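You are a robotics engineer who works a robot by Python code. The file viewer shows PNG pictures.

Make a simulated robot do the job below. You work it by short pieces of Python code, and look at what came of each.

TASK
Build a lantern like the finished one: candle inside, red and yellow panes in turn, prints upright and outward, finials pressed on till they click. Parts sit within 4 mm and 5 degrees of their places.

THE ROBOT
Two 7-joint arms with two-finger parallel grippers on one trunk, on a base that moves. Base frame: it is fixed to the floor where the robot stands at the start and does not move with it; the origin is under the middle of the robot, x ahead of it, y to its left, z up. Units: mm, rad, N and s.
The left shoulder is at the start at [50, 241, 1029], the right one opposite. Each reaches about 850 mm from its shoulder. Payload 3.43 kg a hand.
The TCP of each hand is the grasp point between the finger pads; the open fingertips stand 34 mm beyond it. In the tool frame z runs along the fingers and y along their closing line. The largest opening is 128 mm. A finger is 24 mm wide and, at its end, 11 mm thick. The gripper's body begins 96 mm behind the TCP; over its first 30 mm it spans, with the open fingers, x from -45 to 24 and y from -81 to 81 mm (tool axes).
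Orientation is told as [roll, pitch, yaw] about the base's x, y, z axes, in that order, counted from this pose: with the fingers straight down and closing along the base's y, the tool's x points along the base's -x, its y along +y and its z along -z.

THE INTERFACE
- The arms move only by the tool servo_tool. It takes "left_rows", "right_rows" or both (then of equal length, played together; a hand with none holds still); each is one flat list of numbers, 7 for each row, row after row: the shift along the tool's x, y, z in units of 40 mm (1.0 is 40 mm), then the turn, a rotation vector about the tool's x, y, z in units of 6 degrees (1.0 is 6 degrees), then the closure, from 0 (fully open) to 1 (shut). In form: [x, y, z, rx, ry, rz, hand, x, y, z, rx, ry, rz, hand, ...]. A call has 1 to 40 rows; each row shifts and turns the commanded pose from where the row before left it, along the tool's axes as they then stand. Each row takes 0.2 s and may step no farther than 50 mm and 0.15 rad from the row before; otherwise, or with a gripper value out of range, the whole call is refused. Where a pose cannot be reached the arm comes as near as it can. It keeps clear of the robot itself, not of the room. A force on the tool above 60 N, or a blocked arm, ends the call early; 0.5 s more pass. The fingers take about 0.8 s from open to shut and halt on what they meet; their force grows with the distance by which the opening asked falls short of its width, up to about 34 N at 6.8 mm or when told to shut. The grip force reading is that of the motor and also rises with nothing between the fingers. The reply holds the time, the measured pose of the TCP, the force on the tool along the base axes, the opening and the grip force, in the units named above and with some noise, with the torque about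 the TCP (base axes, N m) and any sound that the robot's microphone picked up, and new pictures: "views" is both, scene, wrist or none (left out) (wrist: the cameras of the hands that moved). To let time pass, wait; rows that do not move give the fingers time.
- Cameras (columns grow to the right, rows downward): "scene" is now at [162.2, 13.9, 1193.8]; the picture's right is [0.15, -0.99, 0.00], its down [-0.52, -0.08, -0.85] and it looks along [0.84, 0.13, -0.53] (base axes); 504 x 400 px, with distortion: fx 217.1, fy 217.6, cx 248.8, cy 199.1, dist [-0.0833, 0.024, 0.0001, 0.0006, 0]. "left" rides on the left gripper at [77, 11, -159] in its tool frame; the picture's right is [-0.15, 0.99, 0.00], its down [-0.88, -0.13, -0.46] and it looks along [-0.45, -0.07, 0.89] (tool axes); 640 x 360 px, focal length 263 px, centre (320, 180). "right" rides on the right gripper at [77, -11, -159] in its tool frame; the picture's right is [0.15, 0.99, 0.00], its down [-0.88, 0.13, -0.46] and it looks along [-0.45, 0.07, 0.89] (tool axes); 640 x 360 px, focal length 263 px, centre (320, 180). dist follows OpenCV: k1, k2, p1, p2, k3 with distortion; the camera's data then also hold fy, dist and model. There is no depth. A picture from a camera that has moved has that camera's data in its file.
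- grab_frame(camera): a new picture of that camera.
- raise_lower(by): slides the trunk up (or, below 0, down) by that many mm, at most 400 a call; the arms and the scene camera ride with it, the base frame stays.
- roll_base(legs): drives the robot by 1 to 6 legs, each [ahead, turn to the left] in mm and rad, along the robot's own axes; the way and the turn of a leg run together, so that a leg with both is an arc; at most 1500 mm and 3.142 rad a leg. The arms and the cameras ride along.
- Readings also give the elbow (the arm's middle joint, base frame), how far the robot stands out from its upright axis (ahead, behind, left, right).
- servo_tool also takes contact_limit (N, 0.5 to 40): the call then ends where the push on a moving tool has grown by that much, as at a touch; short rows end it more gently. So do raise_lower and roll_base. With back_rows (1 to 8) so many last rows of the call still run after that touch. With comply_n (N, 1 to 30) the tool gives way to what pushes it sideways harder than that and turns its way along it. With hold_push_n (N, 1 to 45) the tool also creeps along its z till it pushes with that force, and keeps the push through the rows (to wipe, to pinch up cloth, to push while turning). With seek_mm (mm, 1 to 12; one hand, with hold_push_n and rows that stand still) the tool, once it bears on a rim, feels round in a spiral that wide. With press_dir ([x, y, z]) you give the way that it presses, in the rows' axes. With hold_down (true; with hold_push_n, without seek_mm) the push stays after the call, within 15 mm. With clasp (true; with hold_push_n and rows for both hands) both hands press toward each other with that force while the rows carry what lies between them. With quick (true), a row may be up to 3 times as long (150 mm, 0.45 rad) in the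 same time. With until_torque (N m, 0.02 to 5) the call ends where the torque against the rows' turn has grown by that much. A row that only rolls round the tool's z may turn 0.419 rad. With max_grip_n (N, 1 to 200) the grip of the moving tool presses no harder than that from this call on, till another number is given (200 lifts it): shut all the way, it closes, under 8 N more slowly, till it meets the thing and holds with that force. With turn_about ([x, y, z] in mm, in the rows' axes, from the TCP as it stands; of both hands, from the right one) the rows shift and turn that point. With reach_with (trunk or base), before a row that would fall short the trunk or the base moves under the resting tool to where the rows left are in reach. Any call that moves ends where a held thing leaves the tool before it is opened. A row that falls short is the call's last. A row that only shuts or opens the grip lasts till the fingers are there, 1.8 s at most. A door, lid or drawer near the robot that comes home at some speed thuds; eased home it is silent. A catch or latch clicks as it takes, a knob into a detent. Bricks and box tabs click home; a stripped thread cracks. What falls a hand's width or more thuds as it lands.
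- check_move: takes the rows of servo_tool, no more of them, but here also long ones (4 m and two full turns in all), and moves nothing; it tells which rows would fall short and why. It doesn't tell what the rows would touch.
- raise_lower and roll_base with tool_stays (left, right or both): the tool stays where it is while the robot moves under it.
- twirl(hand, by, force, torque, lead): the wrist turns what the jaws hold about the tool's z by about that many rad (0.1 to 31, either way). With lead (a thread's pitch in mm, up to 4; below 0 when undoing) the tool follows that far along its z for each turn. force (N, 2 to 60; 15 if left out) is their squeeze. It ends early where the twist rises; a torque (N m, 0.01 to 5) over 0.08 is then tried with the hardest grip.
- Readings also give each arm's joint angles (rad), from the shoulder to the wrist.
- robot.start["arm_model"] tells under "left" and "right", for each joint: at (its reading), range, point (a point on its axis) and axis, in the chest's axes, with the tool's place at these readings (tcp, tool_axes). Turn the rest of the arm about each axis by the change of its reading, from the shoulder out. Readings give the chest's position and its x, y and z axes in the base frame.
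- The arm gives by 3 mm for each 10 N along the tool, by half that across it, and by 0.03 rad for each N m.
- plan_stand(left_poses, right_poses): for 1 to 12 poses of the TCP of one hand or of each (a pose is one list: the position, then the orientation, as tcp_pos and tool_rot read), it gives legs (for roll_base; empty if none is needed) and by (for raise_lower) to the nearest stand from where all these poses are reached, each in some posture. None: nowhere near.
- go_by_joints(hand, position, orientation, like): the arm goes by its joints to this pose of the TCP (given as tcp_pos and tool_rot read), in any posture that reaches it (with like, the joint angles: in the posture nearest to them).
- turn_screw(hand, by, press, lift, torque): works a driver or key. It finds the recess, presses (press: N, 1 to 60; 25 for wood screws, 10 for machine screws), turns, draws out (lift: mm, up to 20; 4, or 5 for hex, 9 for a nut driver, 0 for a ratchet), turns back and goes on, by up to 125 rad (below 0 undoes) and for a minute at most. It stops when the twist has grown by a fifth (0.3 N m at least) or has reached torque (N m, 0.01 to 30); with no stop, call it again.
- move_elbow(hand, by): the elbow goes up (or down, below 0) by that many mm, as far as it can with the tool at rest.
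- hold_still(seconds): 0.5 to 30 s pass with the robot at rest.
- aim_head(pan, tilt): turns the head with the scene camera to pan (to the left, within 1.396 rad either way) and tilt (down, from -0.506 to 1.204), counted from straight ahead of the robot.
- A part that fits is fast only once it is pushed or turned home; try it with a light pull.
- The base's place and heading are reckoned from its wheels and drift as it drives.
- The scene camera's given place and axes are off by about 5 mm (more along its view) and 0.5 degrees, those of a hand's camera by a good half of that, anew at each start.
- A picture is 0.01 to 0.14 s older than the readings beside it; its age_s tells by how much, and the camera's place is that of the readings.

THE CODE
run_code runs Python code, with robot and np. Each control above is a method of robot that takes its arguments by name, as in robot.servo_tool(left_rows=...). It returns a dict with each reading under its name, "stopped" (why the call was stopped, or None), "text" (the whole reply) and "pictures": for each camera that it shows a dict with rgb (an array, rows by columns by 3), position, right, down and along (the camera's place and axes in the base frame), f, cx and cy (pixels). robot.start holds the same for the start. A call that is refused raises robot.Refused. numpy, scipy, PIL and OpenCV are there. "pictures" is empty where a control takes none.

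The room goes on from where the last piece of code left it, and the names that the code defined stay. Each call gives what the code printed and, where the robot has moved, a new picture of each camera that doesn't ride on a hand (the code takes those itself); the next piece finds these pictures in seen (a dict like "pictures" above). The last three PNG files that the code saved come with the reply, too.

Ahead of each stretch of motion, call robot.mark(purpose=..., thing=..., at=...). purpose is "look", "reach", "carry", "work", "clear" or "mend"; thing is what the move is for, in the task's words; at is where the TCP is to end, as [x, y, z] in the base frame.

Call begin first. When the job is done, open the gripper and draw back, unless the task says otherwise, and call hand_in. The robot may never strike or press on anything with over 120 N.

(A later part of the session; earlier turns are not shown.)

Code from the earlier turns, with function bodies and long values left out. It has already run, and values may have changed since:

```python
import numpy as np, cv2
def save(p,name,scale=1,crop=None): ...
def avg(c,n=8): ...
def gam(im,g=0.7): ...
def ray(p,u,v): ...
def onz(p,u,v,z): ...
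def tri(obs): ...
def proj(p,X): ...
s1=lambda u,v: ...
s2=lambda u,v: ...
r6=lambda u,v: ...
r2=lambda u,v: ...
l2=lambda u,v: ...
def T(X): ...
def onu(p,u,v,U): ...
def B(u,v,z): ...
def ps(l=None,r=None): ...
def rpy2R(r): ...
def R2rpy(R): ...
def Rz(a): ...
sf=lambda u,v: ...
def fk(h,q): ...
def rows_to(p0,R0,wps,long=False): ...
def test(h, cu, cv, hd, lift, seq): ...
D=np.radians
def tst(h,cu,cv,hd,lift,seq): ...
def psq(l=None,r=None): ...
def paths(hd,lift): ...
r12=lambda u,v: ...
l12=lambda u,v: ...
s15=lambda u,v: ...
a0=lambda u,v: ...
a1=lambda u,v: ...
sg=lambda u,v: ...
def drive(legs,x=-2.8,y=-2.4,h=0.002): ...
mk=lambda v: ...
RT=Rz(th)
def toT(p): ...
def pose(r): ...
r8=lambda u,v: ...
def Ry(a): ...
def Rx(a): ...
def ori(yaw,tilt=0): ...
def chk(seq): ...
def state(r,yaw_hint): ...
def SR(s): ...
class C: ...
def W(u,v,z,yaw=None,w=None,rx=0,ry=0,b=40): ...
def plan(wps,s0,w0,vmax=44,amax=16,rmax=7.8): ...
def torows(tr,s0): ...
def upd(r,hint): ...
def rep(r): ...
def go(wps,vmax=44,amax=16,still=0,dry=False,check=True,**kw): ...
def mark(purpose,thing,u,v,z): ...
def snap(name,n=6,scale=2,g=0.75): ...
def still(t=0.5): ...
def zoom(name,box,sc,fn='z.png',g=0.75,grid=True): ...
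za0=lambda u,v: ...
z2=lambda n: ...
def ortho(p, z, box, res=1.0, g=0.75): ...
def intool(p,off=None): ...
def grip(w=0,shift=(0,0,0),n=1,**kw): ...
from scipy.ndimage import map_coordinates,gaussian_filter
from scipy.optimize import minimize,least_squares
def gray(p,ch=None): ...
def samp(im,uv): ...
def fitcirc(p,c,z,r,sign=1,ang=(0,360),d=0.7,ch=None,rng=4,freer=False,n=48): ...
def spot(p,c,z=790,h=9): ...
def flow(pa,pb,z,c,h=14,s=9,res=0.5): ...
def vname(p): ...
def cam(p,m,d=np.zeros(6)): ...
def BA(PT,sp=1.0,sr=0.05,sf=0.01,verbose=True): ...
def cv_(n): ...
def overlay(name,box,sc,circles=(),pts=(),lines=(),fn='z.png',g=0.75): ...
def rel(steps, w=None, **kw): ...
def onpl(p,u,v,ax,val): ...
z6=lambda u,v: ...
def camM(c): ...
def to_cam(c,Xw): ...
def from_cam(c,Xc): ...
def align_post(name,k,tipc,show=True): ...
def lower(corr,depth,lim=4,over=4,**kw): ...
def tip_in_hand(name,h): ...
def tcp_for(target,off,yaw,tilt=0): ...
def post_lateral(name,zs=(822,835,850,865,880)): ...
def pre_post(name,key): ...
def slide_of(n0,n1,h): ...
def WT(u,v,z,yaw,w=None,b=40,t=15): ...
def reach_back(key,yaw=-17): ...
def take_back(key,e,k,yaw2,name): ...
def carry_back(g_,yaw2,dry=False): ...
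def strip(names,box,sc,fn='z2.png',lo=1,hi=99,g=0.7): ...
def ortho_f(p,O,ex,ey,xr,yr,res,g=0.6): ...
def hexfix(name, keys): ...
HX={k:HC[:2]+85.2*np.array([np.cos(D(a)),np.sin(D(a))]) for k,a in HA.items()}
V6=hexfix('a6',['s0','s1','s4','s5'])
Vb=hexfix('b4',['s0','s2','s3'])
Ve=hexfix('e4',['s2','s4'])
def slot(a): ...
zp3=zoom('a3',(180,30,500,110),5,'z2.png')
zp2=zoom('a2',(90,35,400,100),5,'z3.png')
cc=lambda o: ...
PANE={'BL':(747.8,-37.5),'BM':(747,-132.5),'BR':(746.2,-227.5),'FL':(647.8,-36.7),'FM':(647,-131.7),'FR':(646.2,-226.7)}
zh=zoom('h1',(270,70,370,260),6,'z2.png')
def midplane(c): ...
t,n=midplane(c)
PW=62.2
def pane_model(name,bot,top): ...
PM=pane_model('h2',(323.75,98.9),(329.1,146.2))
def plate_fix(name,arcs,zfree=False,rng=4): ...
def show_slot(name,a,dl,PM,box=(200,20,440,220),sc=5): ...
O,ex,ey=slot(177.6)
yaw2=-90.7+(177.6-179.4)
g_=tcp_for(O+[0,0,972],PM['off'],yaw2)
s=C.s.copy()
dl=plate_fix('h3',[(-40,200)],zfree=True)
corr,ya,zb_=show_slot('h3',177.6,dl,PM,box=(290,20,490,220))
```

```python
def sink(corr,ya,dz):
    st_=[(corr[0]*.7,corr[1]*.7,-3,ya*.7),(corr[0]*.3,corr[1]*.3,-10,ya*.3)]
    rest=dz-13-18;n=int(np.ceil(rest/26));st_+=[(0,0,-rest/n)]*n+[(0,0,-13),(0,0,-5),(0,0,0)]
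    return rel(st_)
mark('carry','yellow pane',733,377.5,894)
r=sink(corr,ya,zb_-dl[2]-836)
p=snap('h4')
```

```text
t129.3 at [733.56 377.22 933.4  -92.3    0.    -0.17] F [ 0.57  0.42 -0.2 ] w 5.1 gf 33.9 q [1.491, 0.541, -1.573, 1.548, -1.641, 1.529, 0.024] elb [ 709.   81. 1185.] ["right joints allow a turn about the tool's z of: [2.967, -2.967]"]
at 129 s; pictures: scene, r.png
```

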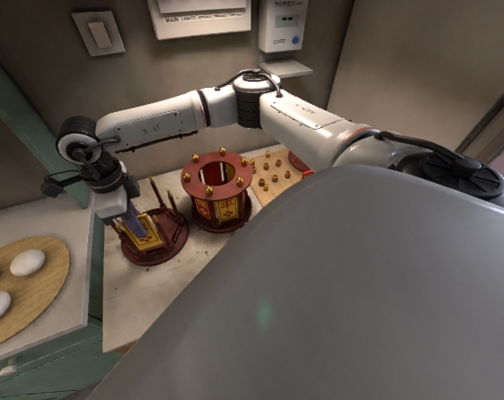

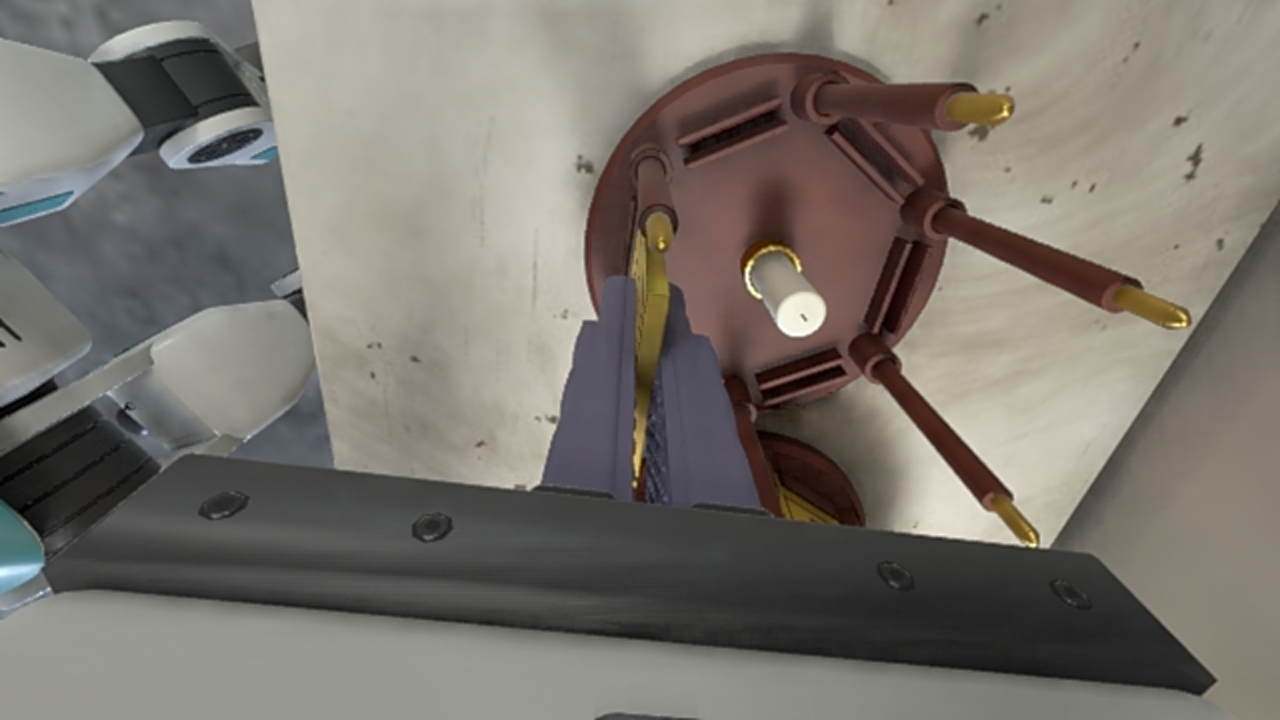

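```python
dl=plate_fix('h4',[(-40,180)],zfree=True)
corr,ya,zb_=show_slot('h4',177.6,dl,PM,box=(285,20,525,220))
```

```text
plate seen off by [0.82 0.81 1.45] 2.64
foot [731.23 376.36 836.92] corr [-1.03  0.23] along 0.19 across 1.04 dyaw -0.08 level -0.12
at 129 s; pictures: z1.png
```

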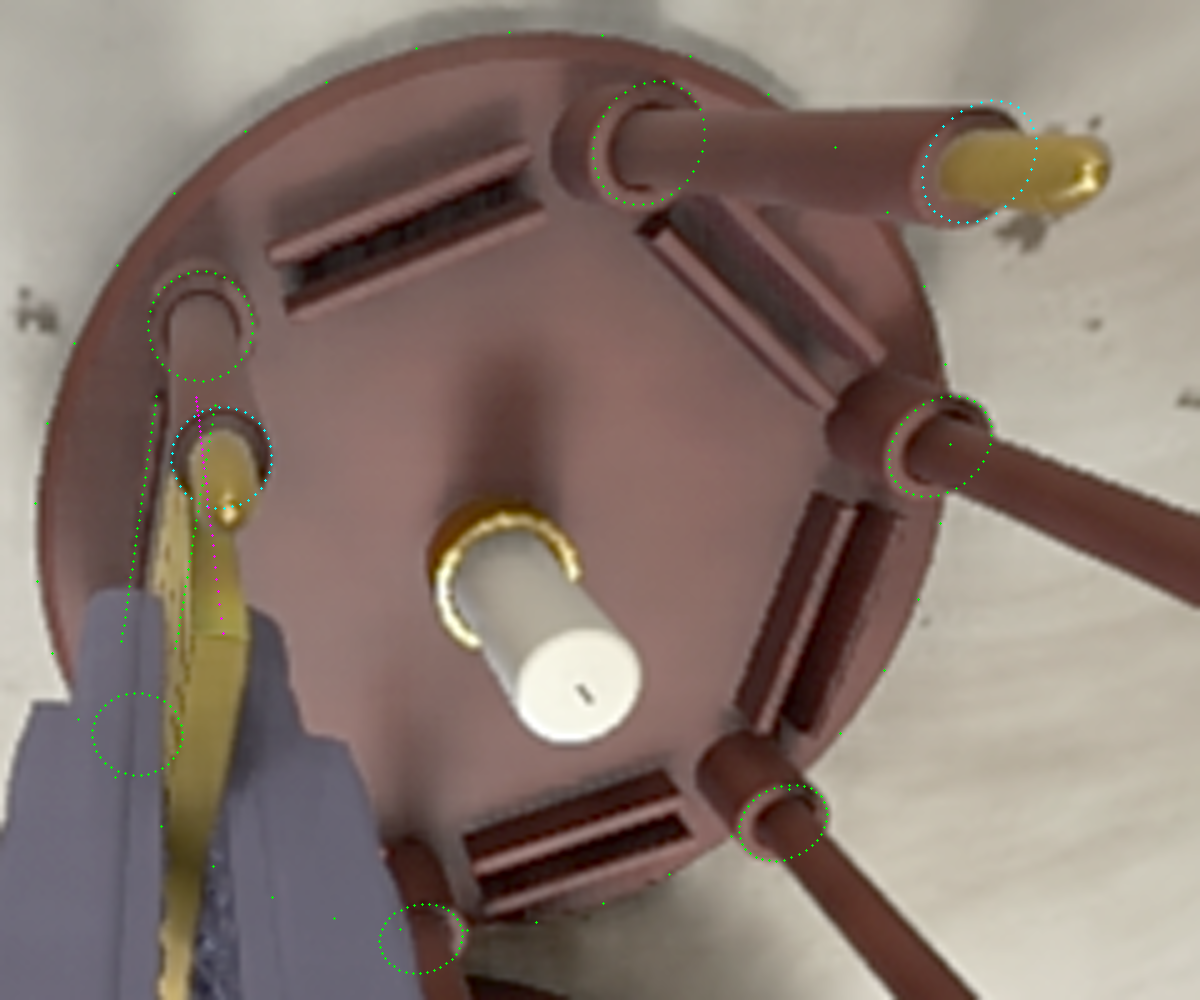

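```python
r=lower(corr,zb_-dl[2]-798,lim=3)
p=snap('h5')
```

```text
t130.8 at [731.11 377.69 921.2  -92.3    0.11  -0.17] F [0.52 1.44 0.1 ] w 5.1 gf 33.4 q [1.471, 0.538, -1.581, 1.545, -1.656, 1.51, 0.026] elb [ 706.   79. 1177.] ["right joints allow a turn about the tool's z of: [2.967, -2.967]", "stopped in row 5 (right hand): the force on the tool changed by as much as was asked; the commanded pose now lies on the row's line, as far along as the tool got"]
went down 12.2 of 37.5
at 131 s; pictures: scene, r.png
```

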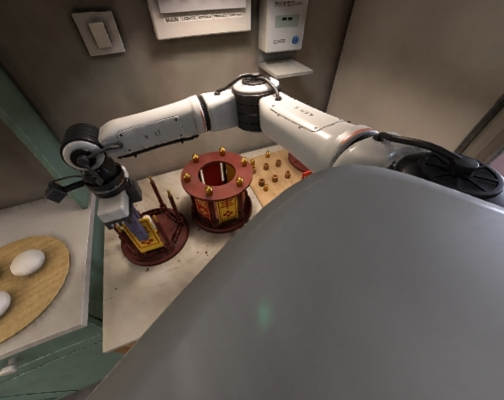

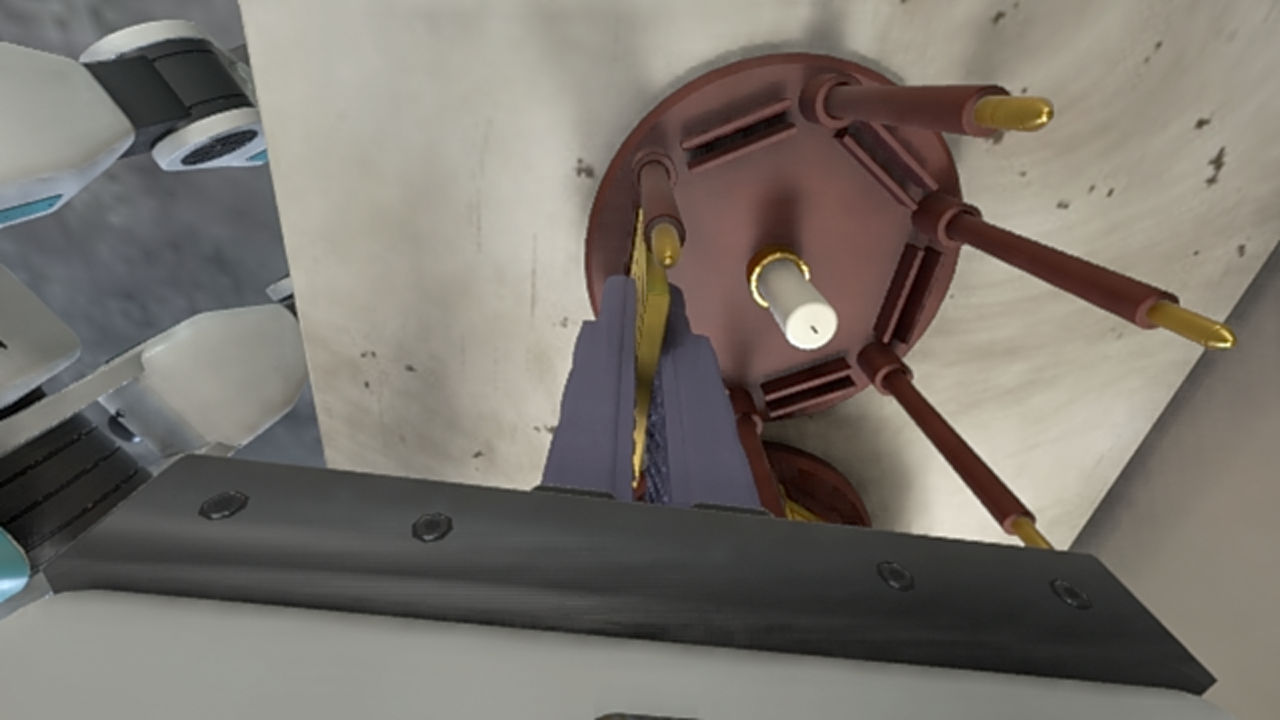

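```python
dl=plate_fix('h5',[(-40,180)],zfree=True)
corr,ya,zb_=show_slot('h5',177.6,dl,PM,box=(290,60,370,260),sc=6)
strip(['h2b','h3','h4','h5'],(305,70,350,255),6)
r=still()
print(r['right_moment'])
S3=toT(avg('scene',8));save(gam(S3['rgb']),'z3.png',12,(110,195,195,272))
```

```text
plate seen off by [0.81 0.38 0.45] 2.67
foot [729.99 376.17 824.46] corr [ 0.21 -0.01] along -0.0 across -0.21 dyaw -0.17 level -0.12
t131.3 at [731.02 377.8  921.2  -92.3    0.11  -0.17] F [ 0.67  0.41 -0.5 ] w 5.1 gf 33.8 q [1.471, 0.538, -1.581, 1.546, -1.656, 1.51, 0.028] elb [ 706.   79. 1177.] []
[0.02, -0.02, -0.05]
at 131 s; pictures: scene, z1.png, z2.png, z3.png
```

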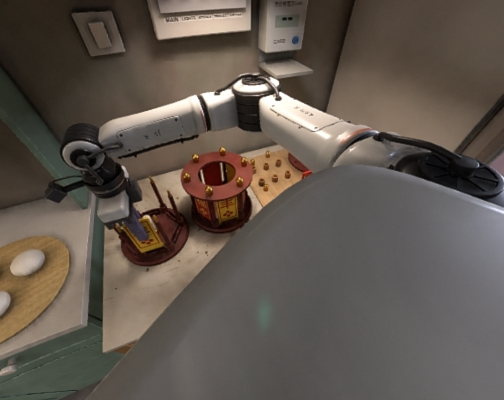

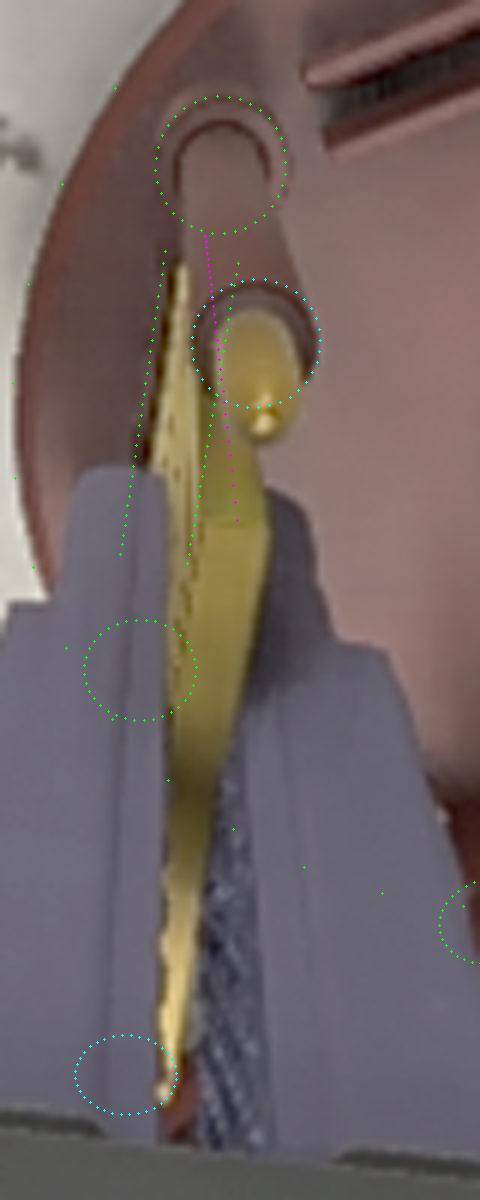

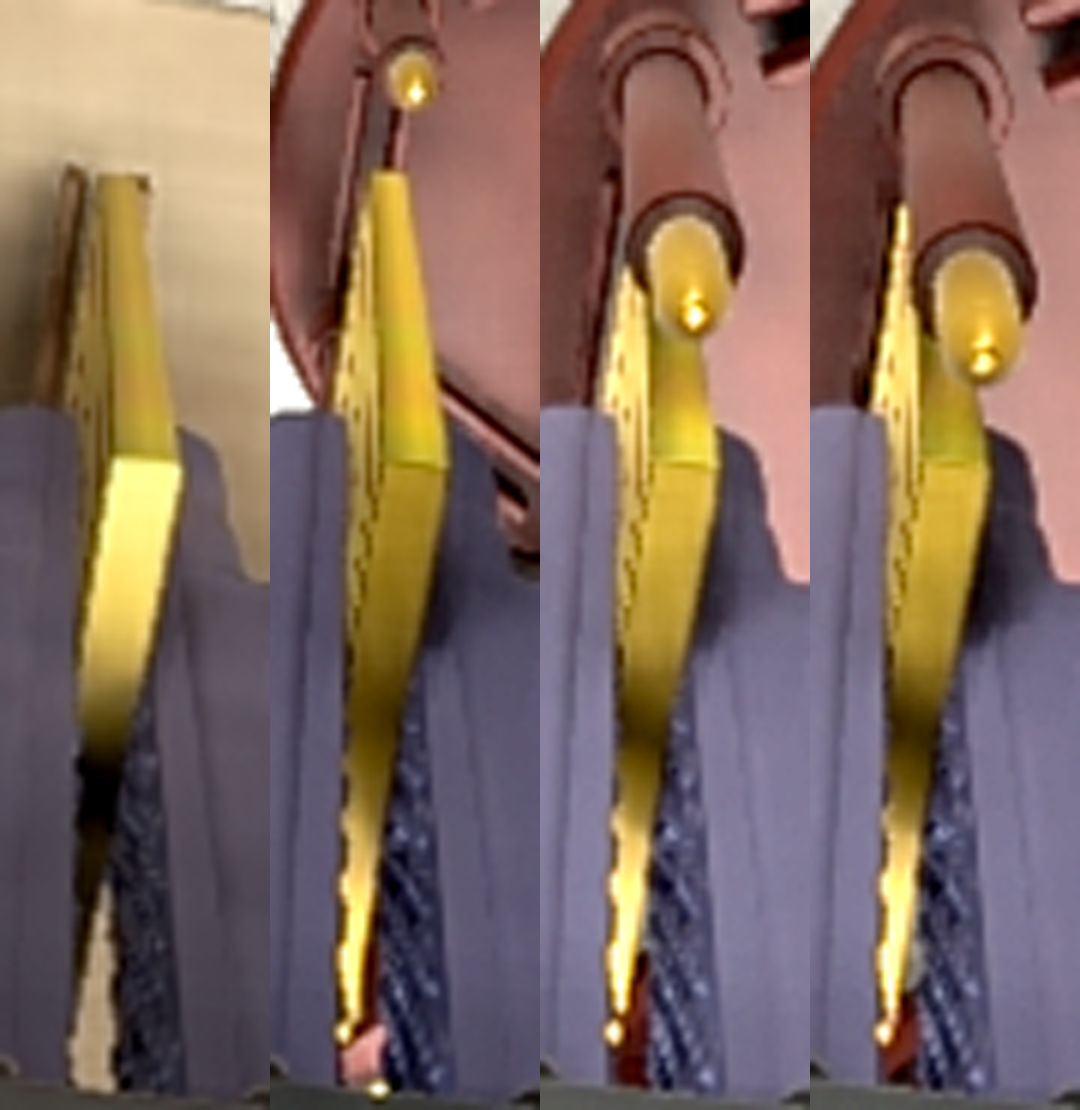

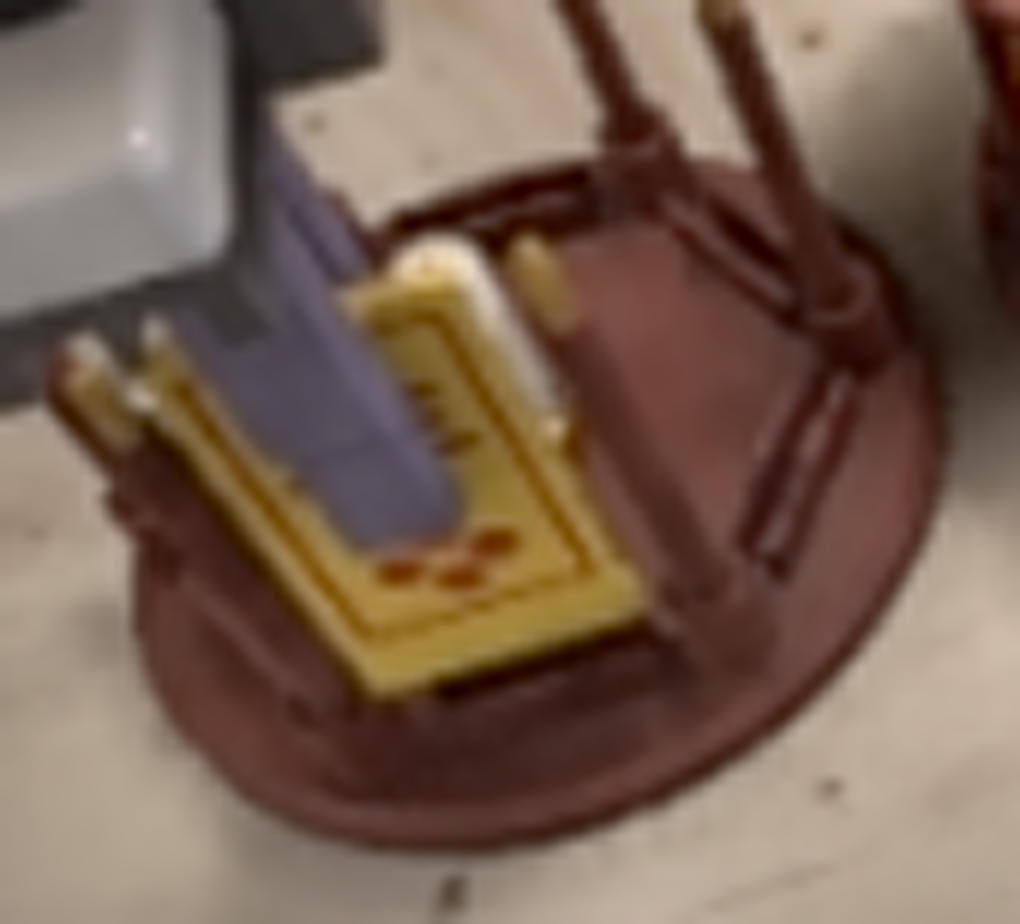

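```python
r=lower((0.1,0.3),26,lim=4)
p=snap('h6',scale=0)
dl=plate_fix('h6',[(-40,180)],zfree=True)
corr,ya,zb_=show_slot('h6',177.6,dl,PM,box=(285,20,525,220))
```

```text
t132.4 at [731.01 377.7  921.2  -92.3    0.11  -0.17] F [-0.26  0.95  0.  ] w 5.1 gf 34.2 q [1.47, 0.539, -1.58, 1.546, -1.656, 1.51, 0.028] elb [ 706.   79. 1177.] ["right joints allow a turn about the tool's z of: [2.967, -2.967]", "stopped in row 3 (right hand): the force on the tool changed by as much as was asked; the commanded pose now lies on the row's line, as far along as the tool got"]
went down 0.0 of 26
plate seen off by [0.82 0.33 0.41] 2.7
foot [729.92 376.14 824.44] corr [ 0.29 -0.02] along -0.01 across -0.29 dyaw -0.17 level -0.11
at 132 s; pictures: scene, z1.png
```

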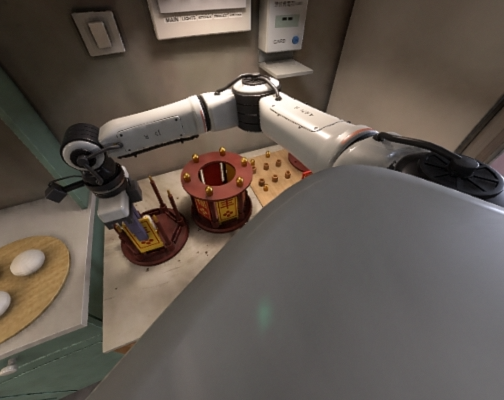

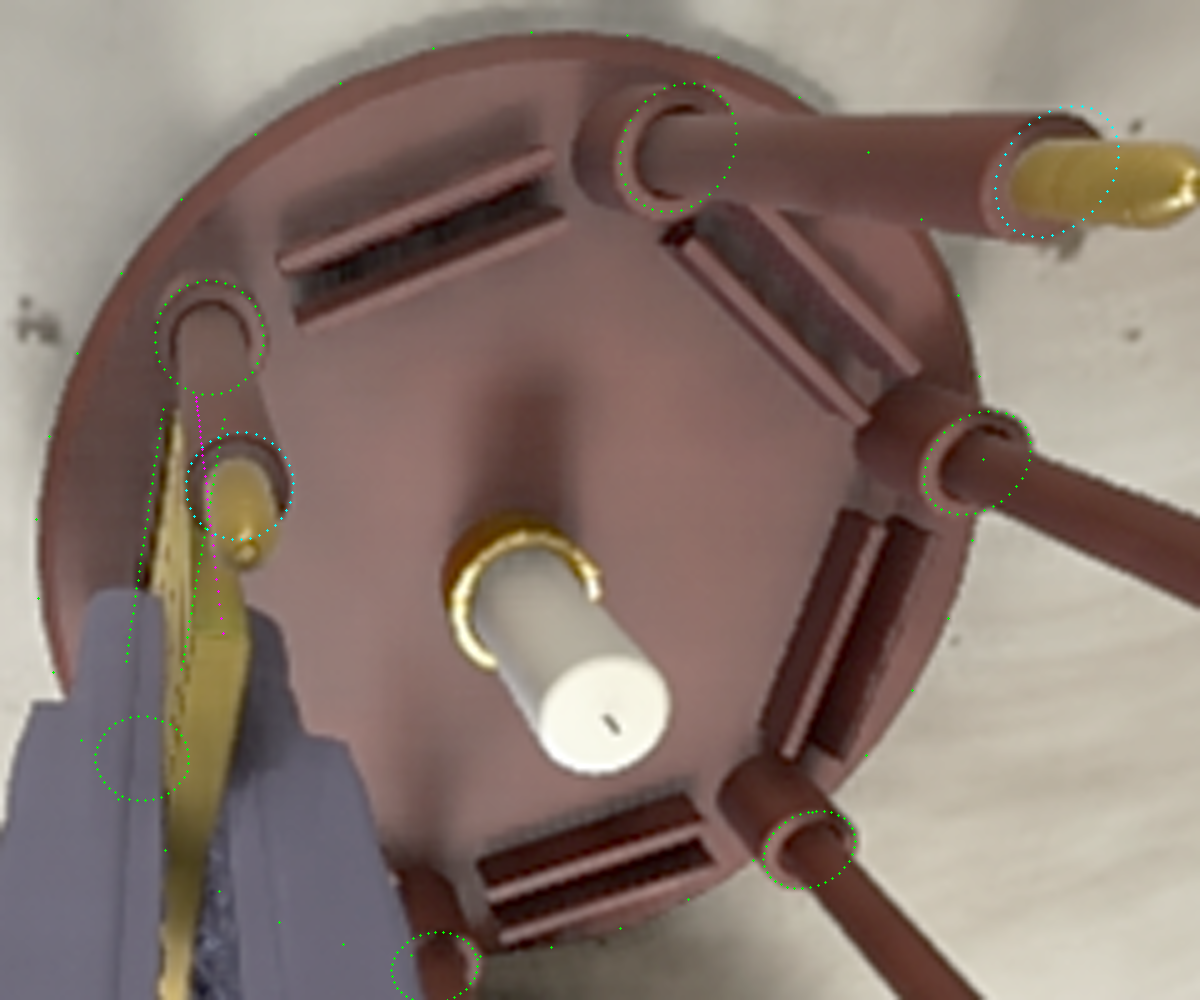

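```python
for n,o in [('BL top near front',[zp3(1537,65),zp2(1437,84),zh(355,457)]),('BL top near back',[zp3(1528,151),zp2(1433,119),zh(422,460)]),
 ('BL top far front',[zp3(685,158),zp2(1089,123),zh(257,1037)]),('BL top far back',[zp3(692,240),zp2(1095,158),zh(305,1038)]),
 ('BM foot near front',[zp3(481,139),zp2(987,116),zh(241,709)]),('BL rail near front',[zp3(1069,38),zh(292,201)])]:
    print(n,*tri([cc(x) for x in o]))
zq=zoom('h1',(110,70,240,240),7,'z1.png');zq2=zoom('h2b',(140,70,245,240),7,'z2.png')
zf=zoom('b1',(380,0,540,190),6,'z3.png',g=.55)
```

```text
BL top near front [744.95  -6.8  921.02] [0.5, 0.3, 0.4]
BL top near back [750.56  -6.77 920.62] [0.4, 0.4, 0.3]
BL top far front [744.38 -68.38 920.86] [0.7, 0.2, 0.6]
BL top far back [749.86 -68.34 920.26] [0.4, 0.4, 0.0]
BM foot near front [ 744.39 -101.06  796.04] [0.6, 0.7, 0.1]
BL rail near front [740.56 -10.3  803.61] [0.5, 0.5]
z1.png box (110, 70, 240, 240) scale 7
z2.png box (140, 70, 245, 240) scale 7
z3.png box (380, 0, 540, 190) scale 6
at 132 s; pictures: z1.png, z2.png, z3.png
```

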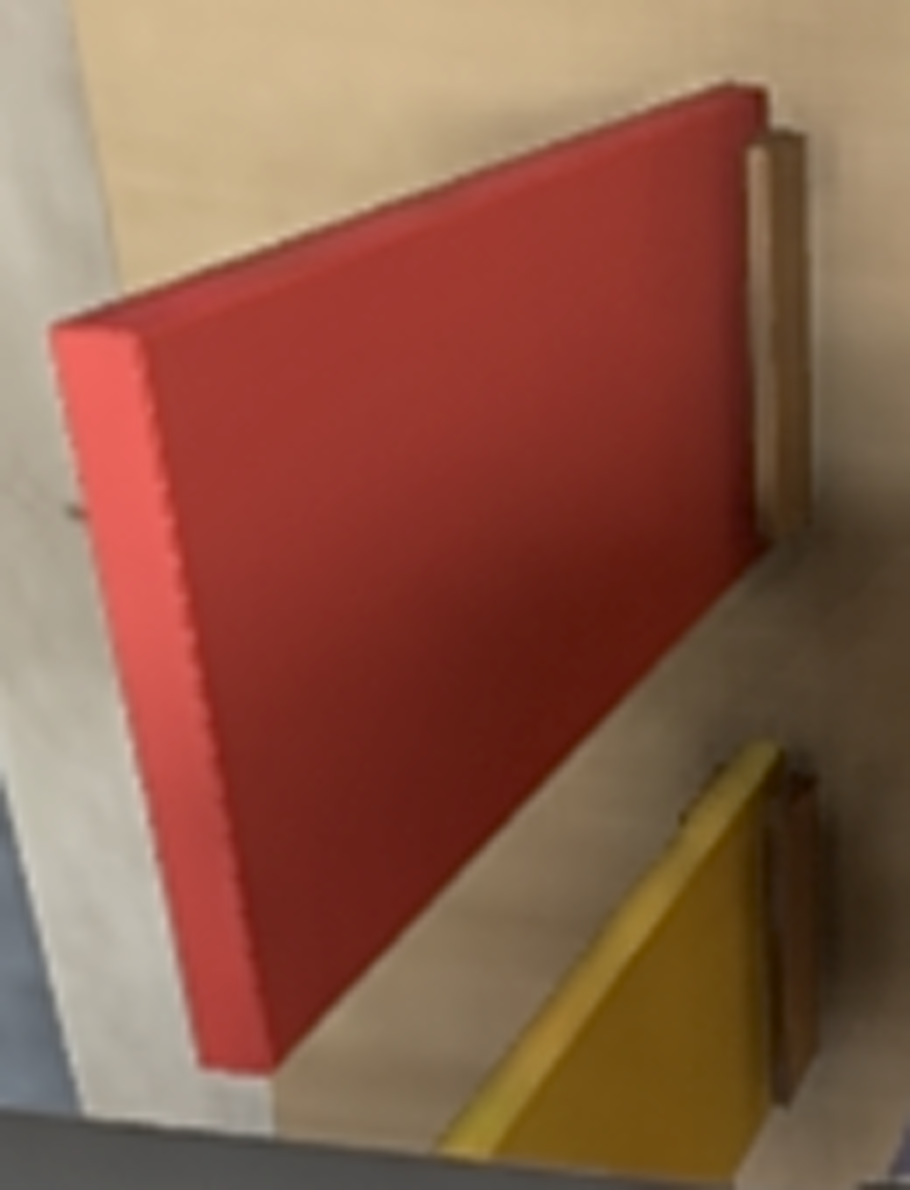

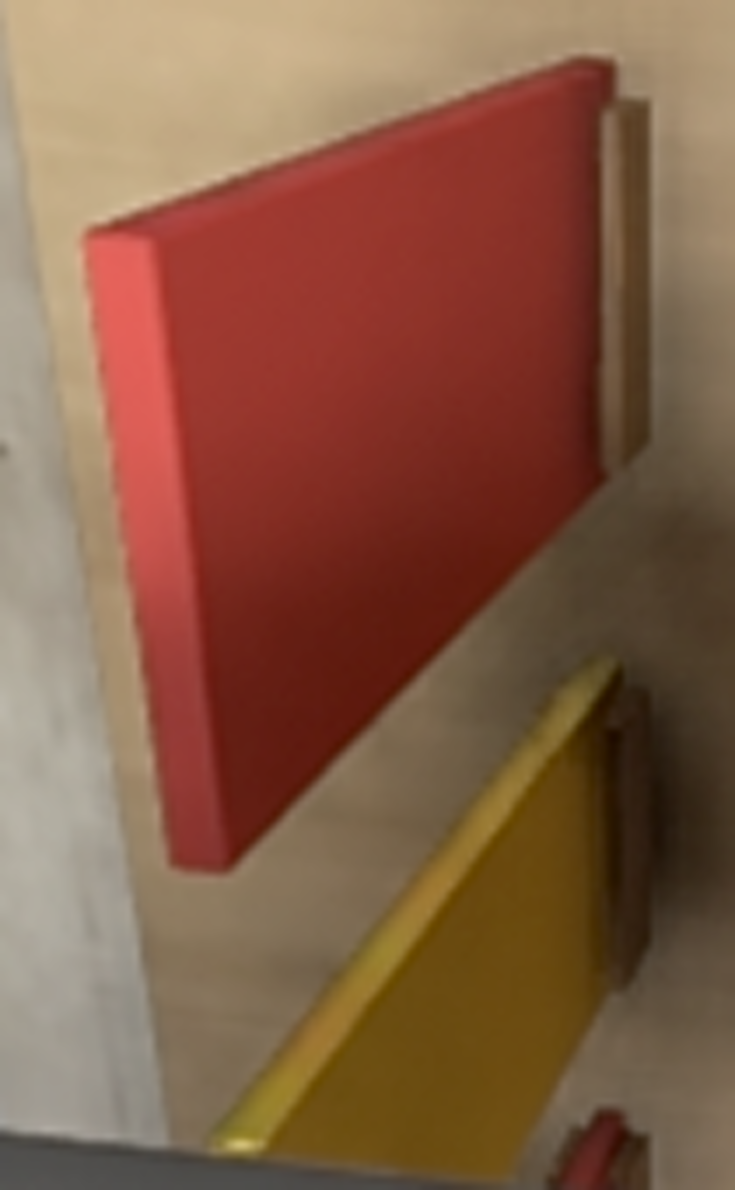

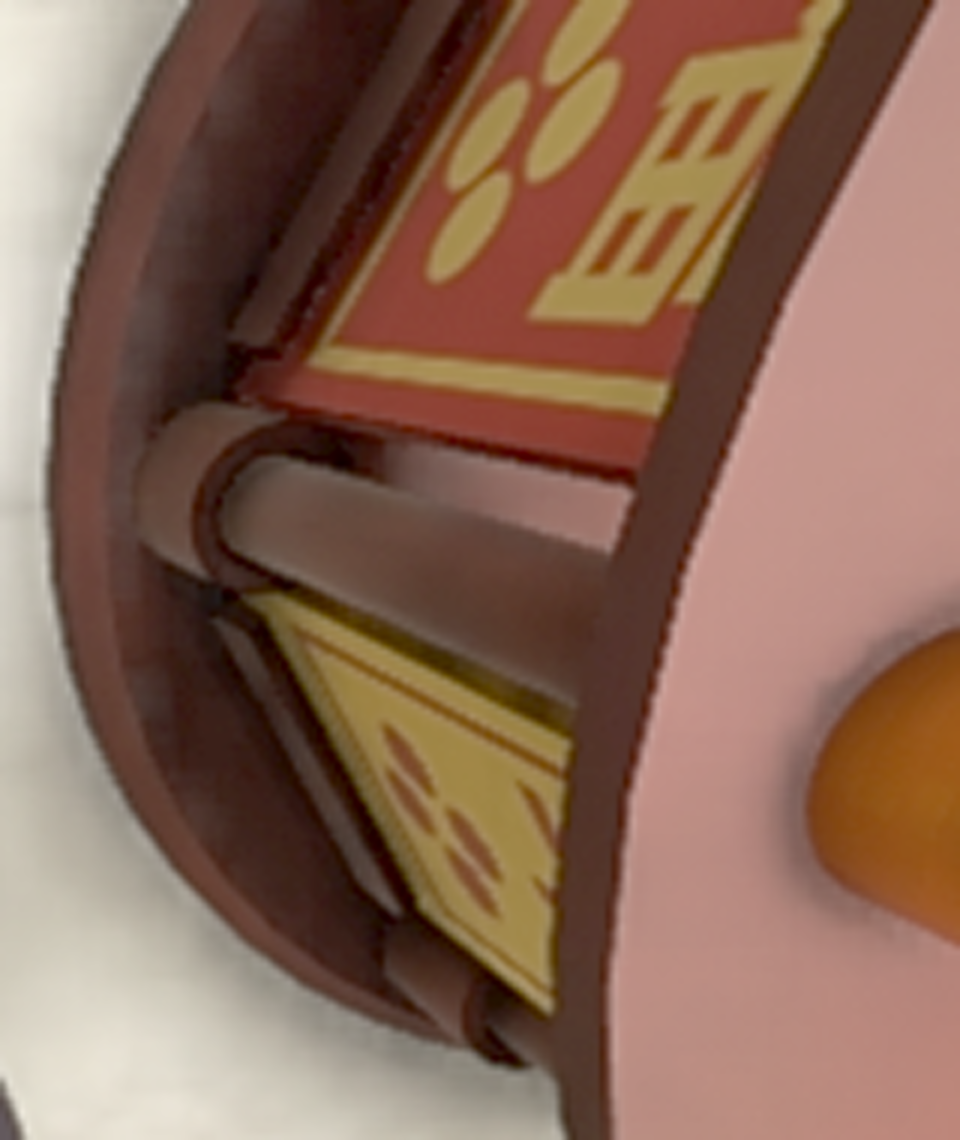

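```python
mark('mend','yellow pane',731,377.7,919.5)
r=rel([(0,0,-2),(0,0,0),(0,0,0),(0,0,0)])
print(RT.T@np.array(r['right_moment']))
```

```text
t133.3 at [730.91 377.72 921.1  -92.3    0.11  -0.06] F [-0.4  -1.36  3.7 ] w 5.1 gf 33.7 q [1.47, 0.539, -1.58, 1.546, -1.658, 1.508, 0.028] elb [ 706.   79. 1177.] ["right joints allow a turn about the tool's z of: [2.967, -2.967]"]
[ 0.02 -0.01  0.01]
at 133 s; pictures: scene
```

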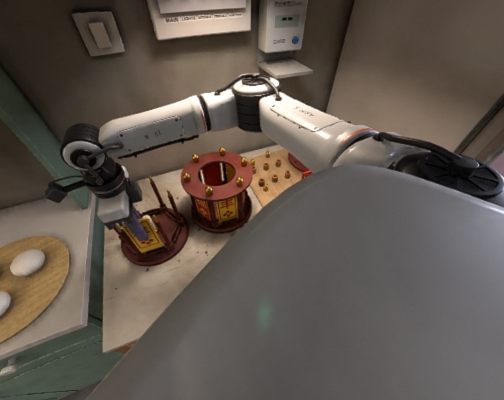

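```python
mark('mend','yellow pane',731,376.4,891)
r=rel([(0,-0.3,3),(0,-1.1,0),(0,0,-2.5),(0,0,-3)]+[(0,0,-4.5)]*5+[(0,0,-2.5)]*3,contact_limit=4)
p=snap('h7',scale=0)
dl=plate_fix('h7',[(-40,180)],zfree=True)
corr,ya,zb_=show_slot('h7',177.6,dl,PM,box=(285,20,525,220))
```

```text
t134.8 at [731.28 376.85 922.7  -92.3    0.    -0.17] F [-0.26 -0.37  0.5 ] w 5.1 gf 33.6 q [1.47, 0.539, -1.58, 1.548, -1.656, 1.511, 0.028] elb [ 706.   79. 1177.] ["right joints allow a turn about the tool's z of: [2.967, -2.967]", "stopped in row 5 (right hand): the force on the tool changed by as much as was asked; the commanded pose now lies on the row's line, as far along as the tool got"]
plate seen off by [ 1.22  1.26 -0.59] 2.65
foot [729.83 376.51 823.58] corr [0.78 0.53] along 0.56 across -0.75 dyaw -0.13 level -0.06
at 135 s; pictures: scene, z1.png
```

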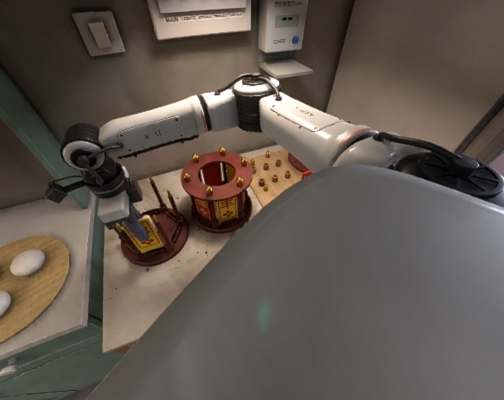

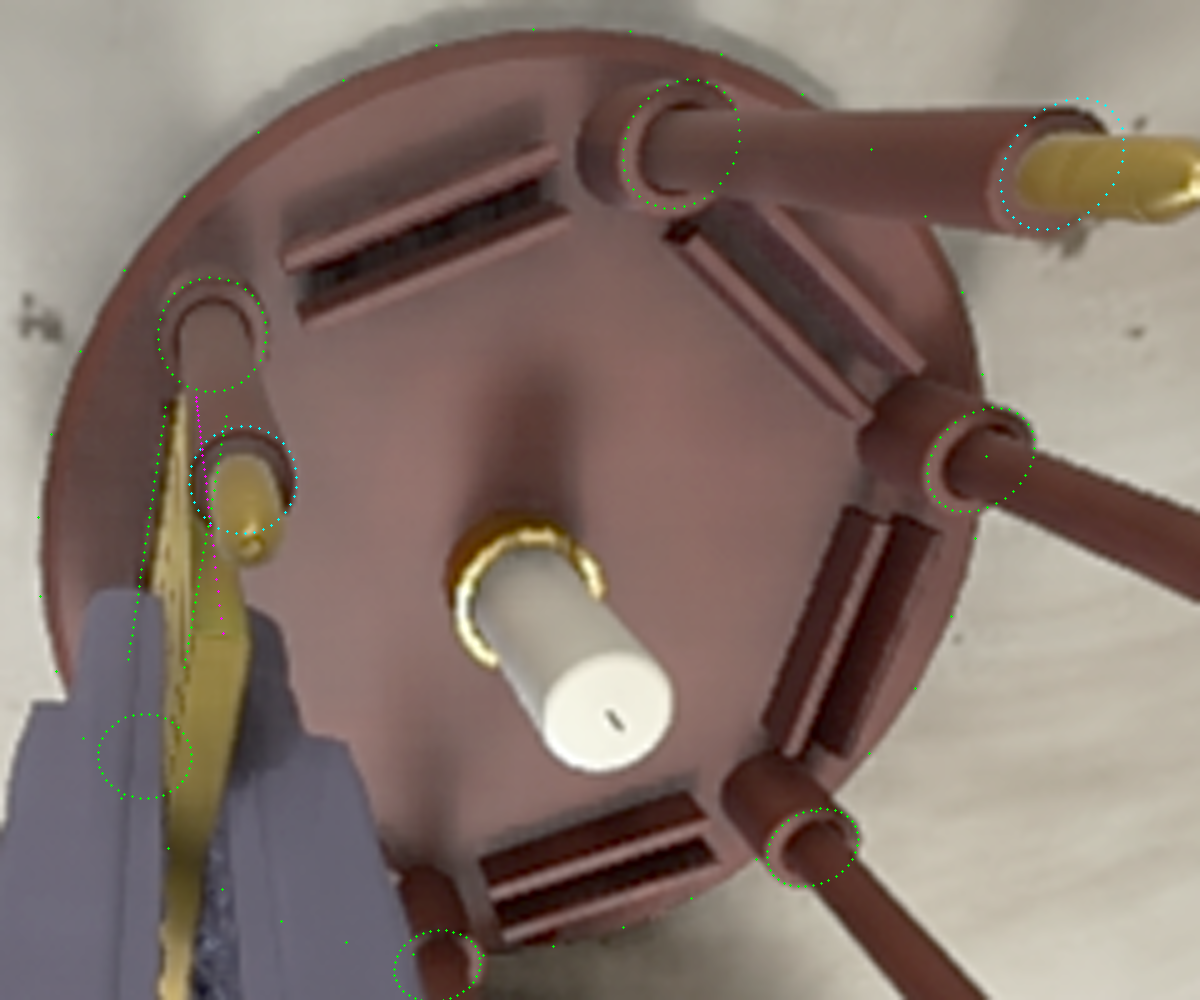

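```python
for nm in ('h5','h7'):
    dl=plate_fix(nm,[(-40,180)],zfree=True);c=cv_(nm)
    q=onz(c,323.75,98.9,829.8+dl[2]);print(nm,'corner to socket centre',(np.r_[HX['s5'],0]+dl-q)[:2], 'top corner',(np.r_[HX['s5'],0]+dl-from_cam(c,to_cam(cv_('h2'),onz(cv_('h2'),329.1,146.2,920.7))))[:2])
for V,ks in ((V6,['s1','s4']),(Vb,['s0','s2','s3']),(Ve,['s2','s4'])):
    for k in ks:
        a=np.degrees(np.arctan2(*(V['position'][:2]-HX[k])[::-1]));im=np.sqrt(gray(V)+2);aa=D(np.linspace(a-50,a+50,30));e=np.stack([np.cos(aa),np.sin(aa),0*aa],1)
        rs=np.arange(8,12,.05);sc=[np.mean(samp(im,proj(V,np.r_[HX[k],829.8]+(r_-.4)*e))-samp(im,proj(V,np.r_[HX[k],829.8]+(r_+.4)*e))) for r_ in rs];print(k,round(rs[int(np.argmax(sc))],2),end='; ')
# board height from its edge corners
print();print(tri([cc(z2('h1')(229,72)),cc(z2('h2b')(273,75))]),tri([cc(z2('h1')(1241,237)),cc(z2('g1')(944,341)),cc(z2('f1')(839,347)),cc(z2('d2b')(896,459))]))
```

```text
plate seen off by [0.81 0.38 0.45] 2.67
h5 corner to socket centre [ 1.06 10.4 ] top corner [ 1.13 10.08]
plate seen off by [ 1.22  1.26 -0.59] 2.65
h7 corner to socket centre [ 1.6  10.98] top corner [ 1.56 10.75]
s1 10.5; s4 10.75; s0 10.3; s2 10.6; s3 10.55; s2 10.3; s4 10.8; 
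(array([556.23,  17.97, 777.08]), [0.5, 0.5]) (array([1028.02,   13.39,  795.05]), [1.0, 1.4, 1.0, 1.4])
at 135 s; pictures: none, as the robot has not moved
```

```python
mark('mend','yellow pane',731.5,375.8,891)
r=rel([(0.2,-0.5,1.5),(0.2,-0.5,0),(0,0,-2),(0,0,-3)]+[(0,0,-4.5)]*5+[(0,0,-2.5)]*4,contact_limit=4)
p=snap('h8',scale=0)
dl=plate_fix('h8',[(-40,180)],zfree=True)
corr,ya,zb_=show_slot('h8',177.6,dl,PM,box=(285,20,525,220))
```

```text
t137.7 at [732.47 375.97 893.4  -92.3    0.11  -0.17] F [ 0.12 -1.23  0.4 ] w 5.1 gf 34.5 q [1.422, 0.538, -1.6, 1.532, -1.695, 1.464, 0.021] elb [ 710.   80. 1166.] ["right joints allow a turn about the tool's z of: [2.967, -2.967]", "stopped in row 12 (right hand): the force on the tool changed by as much as was asked; the commanded pose now lies on the row's line, as far along as the tool got"]
plate seen off by [ 0.32  0.95 -0.07] 2.8
foot [730.06 374.86 795.94] corr [-0.36  1.87] along 1.85 across 0.44 dyaw -0.11 level -0.11
at 138 s; pictures: scene, z1.png
```

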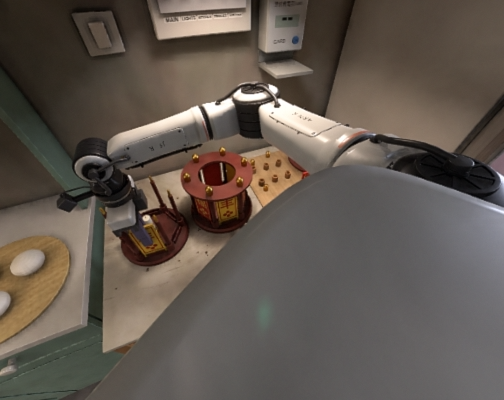

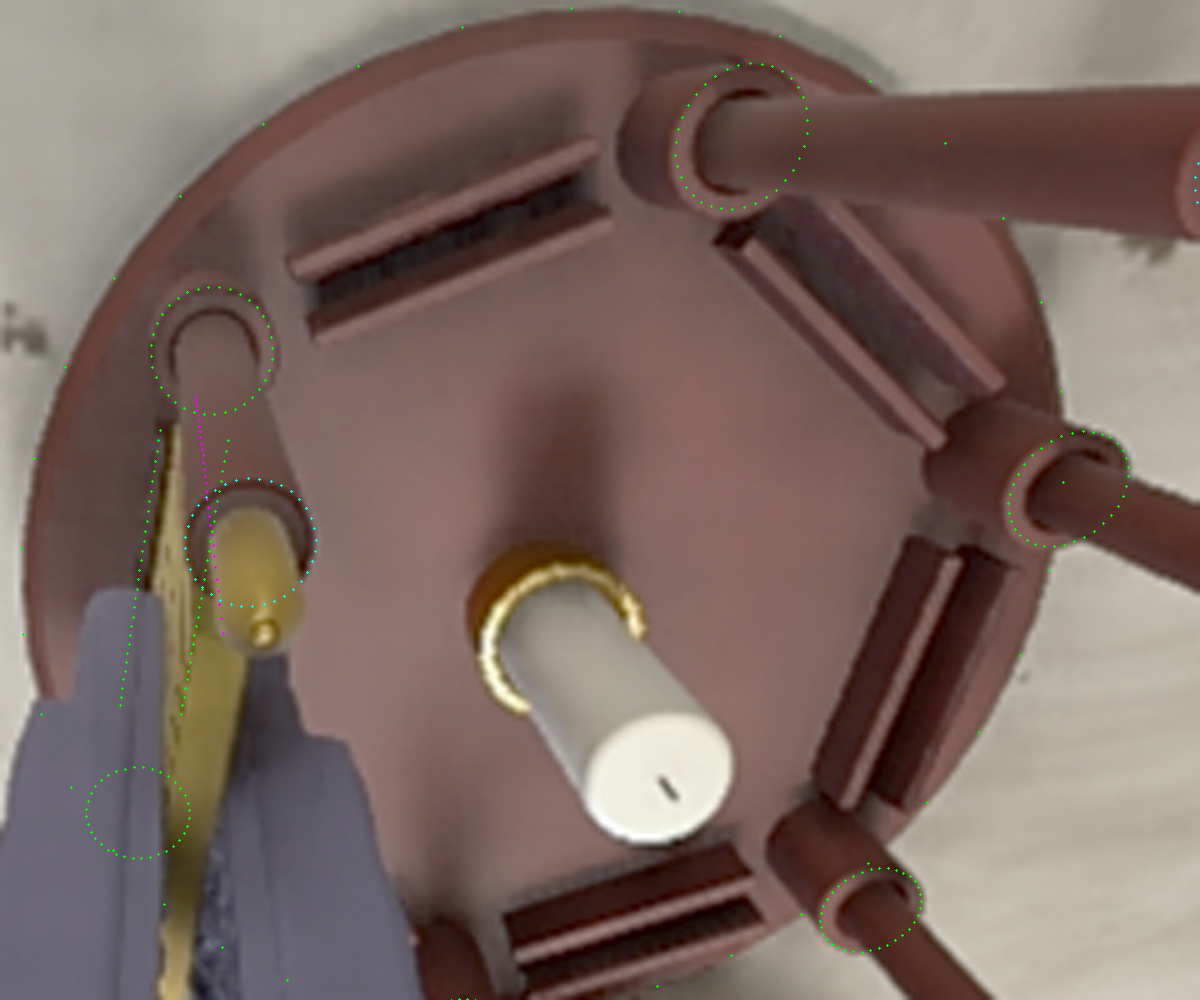

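```python
PW=61.6;PTH=5.4;ZF=794.2;ZT=920.7
def edge_score(c,segs,d=0.8):
    im=np.sqrt(c['rgb'].astype(float)+2);tot=[]
    for A_,B_,wt in segs:
        uv=proj(c,np.linspace(A_,B_,14)[1:-1]);t=uv[-1]-uv[0];t/=np.linalg.norm(t);nn=np.array([-t[1],t[0]])
        g=np.stack([map_coordinates(im[:,:,k],(uv+d*nn).T[::-1],order=1)-map_coordinates(im[:,:,k],(uv-d*nn).T[::-1],order=1) for k in range(3)],1)
        tot.append(wt*np.linalg.norm(g.mean(0)))
    return sum(tot)
def pane_segs(c,nb,x,n,H,opened=True):
    up=np.array([0,0,H]);h=n*PTH/2
    s=[(nb+h+.25*up,nb+h+up,1),(nb-h,nb+h,1),(nb-h+up,nb+h+up,1),(nb-h+up,nb-h+up-x*(PW if opened else 18),1),(nb+h+up,nb+h+up-x*(PW if opened else 18),1)]
    if opened: s+=[(nb-h+up-x*PW,nb+h+up-x*PW,.5)]
    return s
def fit_pane(name,key,opened=True,fn='z2.png'):
    c=cv_(name);t,n=midplane(c);x=SR(c['s'])[:,0].copy();x[2]=0;x/=np.linalg.norm(x);nh=np.cross([0,0,-1.],x);nh*=np.sign(nh@n)
    nb0=np.r_[PANE[key],ZF]+x*PW/2
    if not opened: nb0-=n*((nb0-t)@n)
    sub=dict(c)
    f=lambda q:-edge_score(sub,pane_segs(c,nb0+q[0]*x+q[1]*nh+[0,0,q[2]],x,nh,ZT-ZF,opened))+0.05*q[2]**2
    g0=min(([i,j,0] for i in np.arange(-4,4.1,1) for j in (np.arange(-4,4.1,1) if opened else [0])),key=f);x0=np.array(g0,float)
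    o=minimize(f,x0,method='Nelder-Mead',options=dict(initial_simplex=np.vstack([x0,x0+.5*np.eye(3)]),xatol=.02,fatol=1e-3))
    nb=nb0+o.x[0]*x+o.x[1]*nh+[0,0,o.x[2]];lat=(nb+[0,0,90]-x*PW/2-t)@n
    print('pane fit',o.x,round(-o.fun,1),'near foot',nb,'lateral',round(lat,2),'px',proj(c,nb)[0])
    overlay(name,(295,80,355,255),6,lines=[(a,b_,(0,0,255)) for a,b_,_ in pane_segs(c,nb,x,nh,ZT-ZF,opened)],fn=fn)
    cb=nb-x*PW/2
    return dict(nb=to_cam(c,nb),nt=to_cam(c,nb+[0,0,ZT-ZF]),cb=to_cam(c,cb),fb=to_cam(c,nb-x*PW),off=SR(c['s']).T@(cb-c['s'][:3]),e=lat*n)
fit_pane('h1','BL');PM=fit_pane('h2','BL',False,'z3.png')
for nm in ('h5','h7','h8'):
    dl=plate_fix(nm,[(-40,180)],zfree=True);show_slot(nm,177.6,dl,PM)
def reach_pane(key,thing,yaw=-90.6):
    s=C.s.copy();u,v=PANE[key];mark('clear',thing[0],s[0],s[1],1030)
    r=grip(20,n=1);s=C.s.copy()
    mark('reach',thing[1],u+1.5,v,885)
    return go([W(s[0],s[1],1035,s[3],w=20,b=22),W(u+1.5,v,1030,yaw,w=28,b=55),W(u+1.5,v,885,yaw)],still=1)
r=reach_pane('FL',('yellow pane','red pane'))
p=snap('i1');PF=fit_pane('i1','FL')
```

```text
pane fit [-0.59 -0.   -0.96] 20.4 near foot [748.17  -7.29 793.24] lateral 2.33 px [326.26  98.62]
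pane fit [ 0.28 -0.67  1.35] 28.5 near foot [748.3   -6.42 795.56] lateral -0.25 px [323.5   98.48]
plate seen off by [0.81 0.38 0.45] 2.67
foot [729.43 378.02 831.02] corr [ 0.76 -1.86] along -1.82 across -0.84 dyaw -0.17 level -0.12
plate seen off by [ 1.22  1.26 -0.59] 2.65
foot [729.28 378.35 830.14] corr [ 1.33 -1.31] along -1.26 across -1.38 dyaw -0.13 level -0.06
plate seen off by [ 0.32  0.95 -0.07] 2.8
foot [729.51 376.71 802.5 ] corr [0.19 0.02] along 0.03 across -0.19 dyaw -0.11 level -0.11
t138.3 at [732.55 375.86 893.3  -92.3    0.11  -0.17] F [ 0.51 -0.68  0.8 ] w 19.7 gf 0.0 q [1.422, 0.538, -1.6, 1.532, -1.695, 1.464, 0.021] elb [ 710.   80. 1166.] ["right joints allow a turn about the tool's z of: [2.967, -2.967]"]
t142.7 at [647.31 -36.   885.7  -90.64  -0.34  -0.06] F [ 0.79 -0.12  0.  ] w 28.0 gf 0.0 q [1.482, 1.998, -1.848, 2.325, -1.791, 1.29, -0.658] elb [ 455. -249. 1211.] ["right joints allow a turn about the tool's z of: [3.665, -2.269]"]
pane fit [ 1.68  1.04 -0.48] 29.4 near foot [649.2   -4.23 793.72] lateral 2.1 px [326.64  99.38]
at 143 s; pictures: scene, z1.png, r.png, z2.png
```

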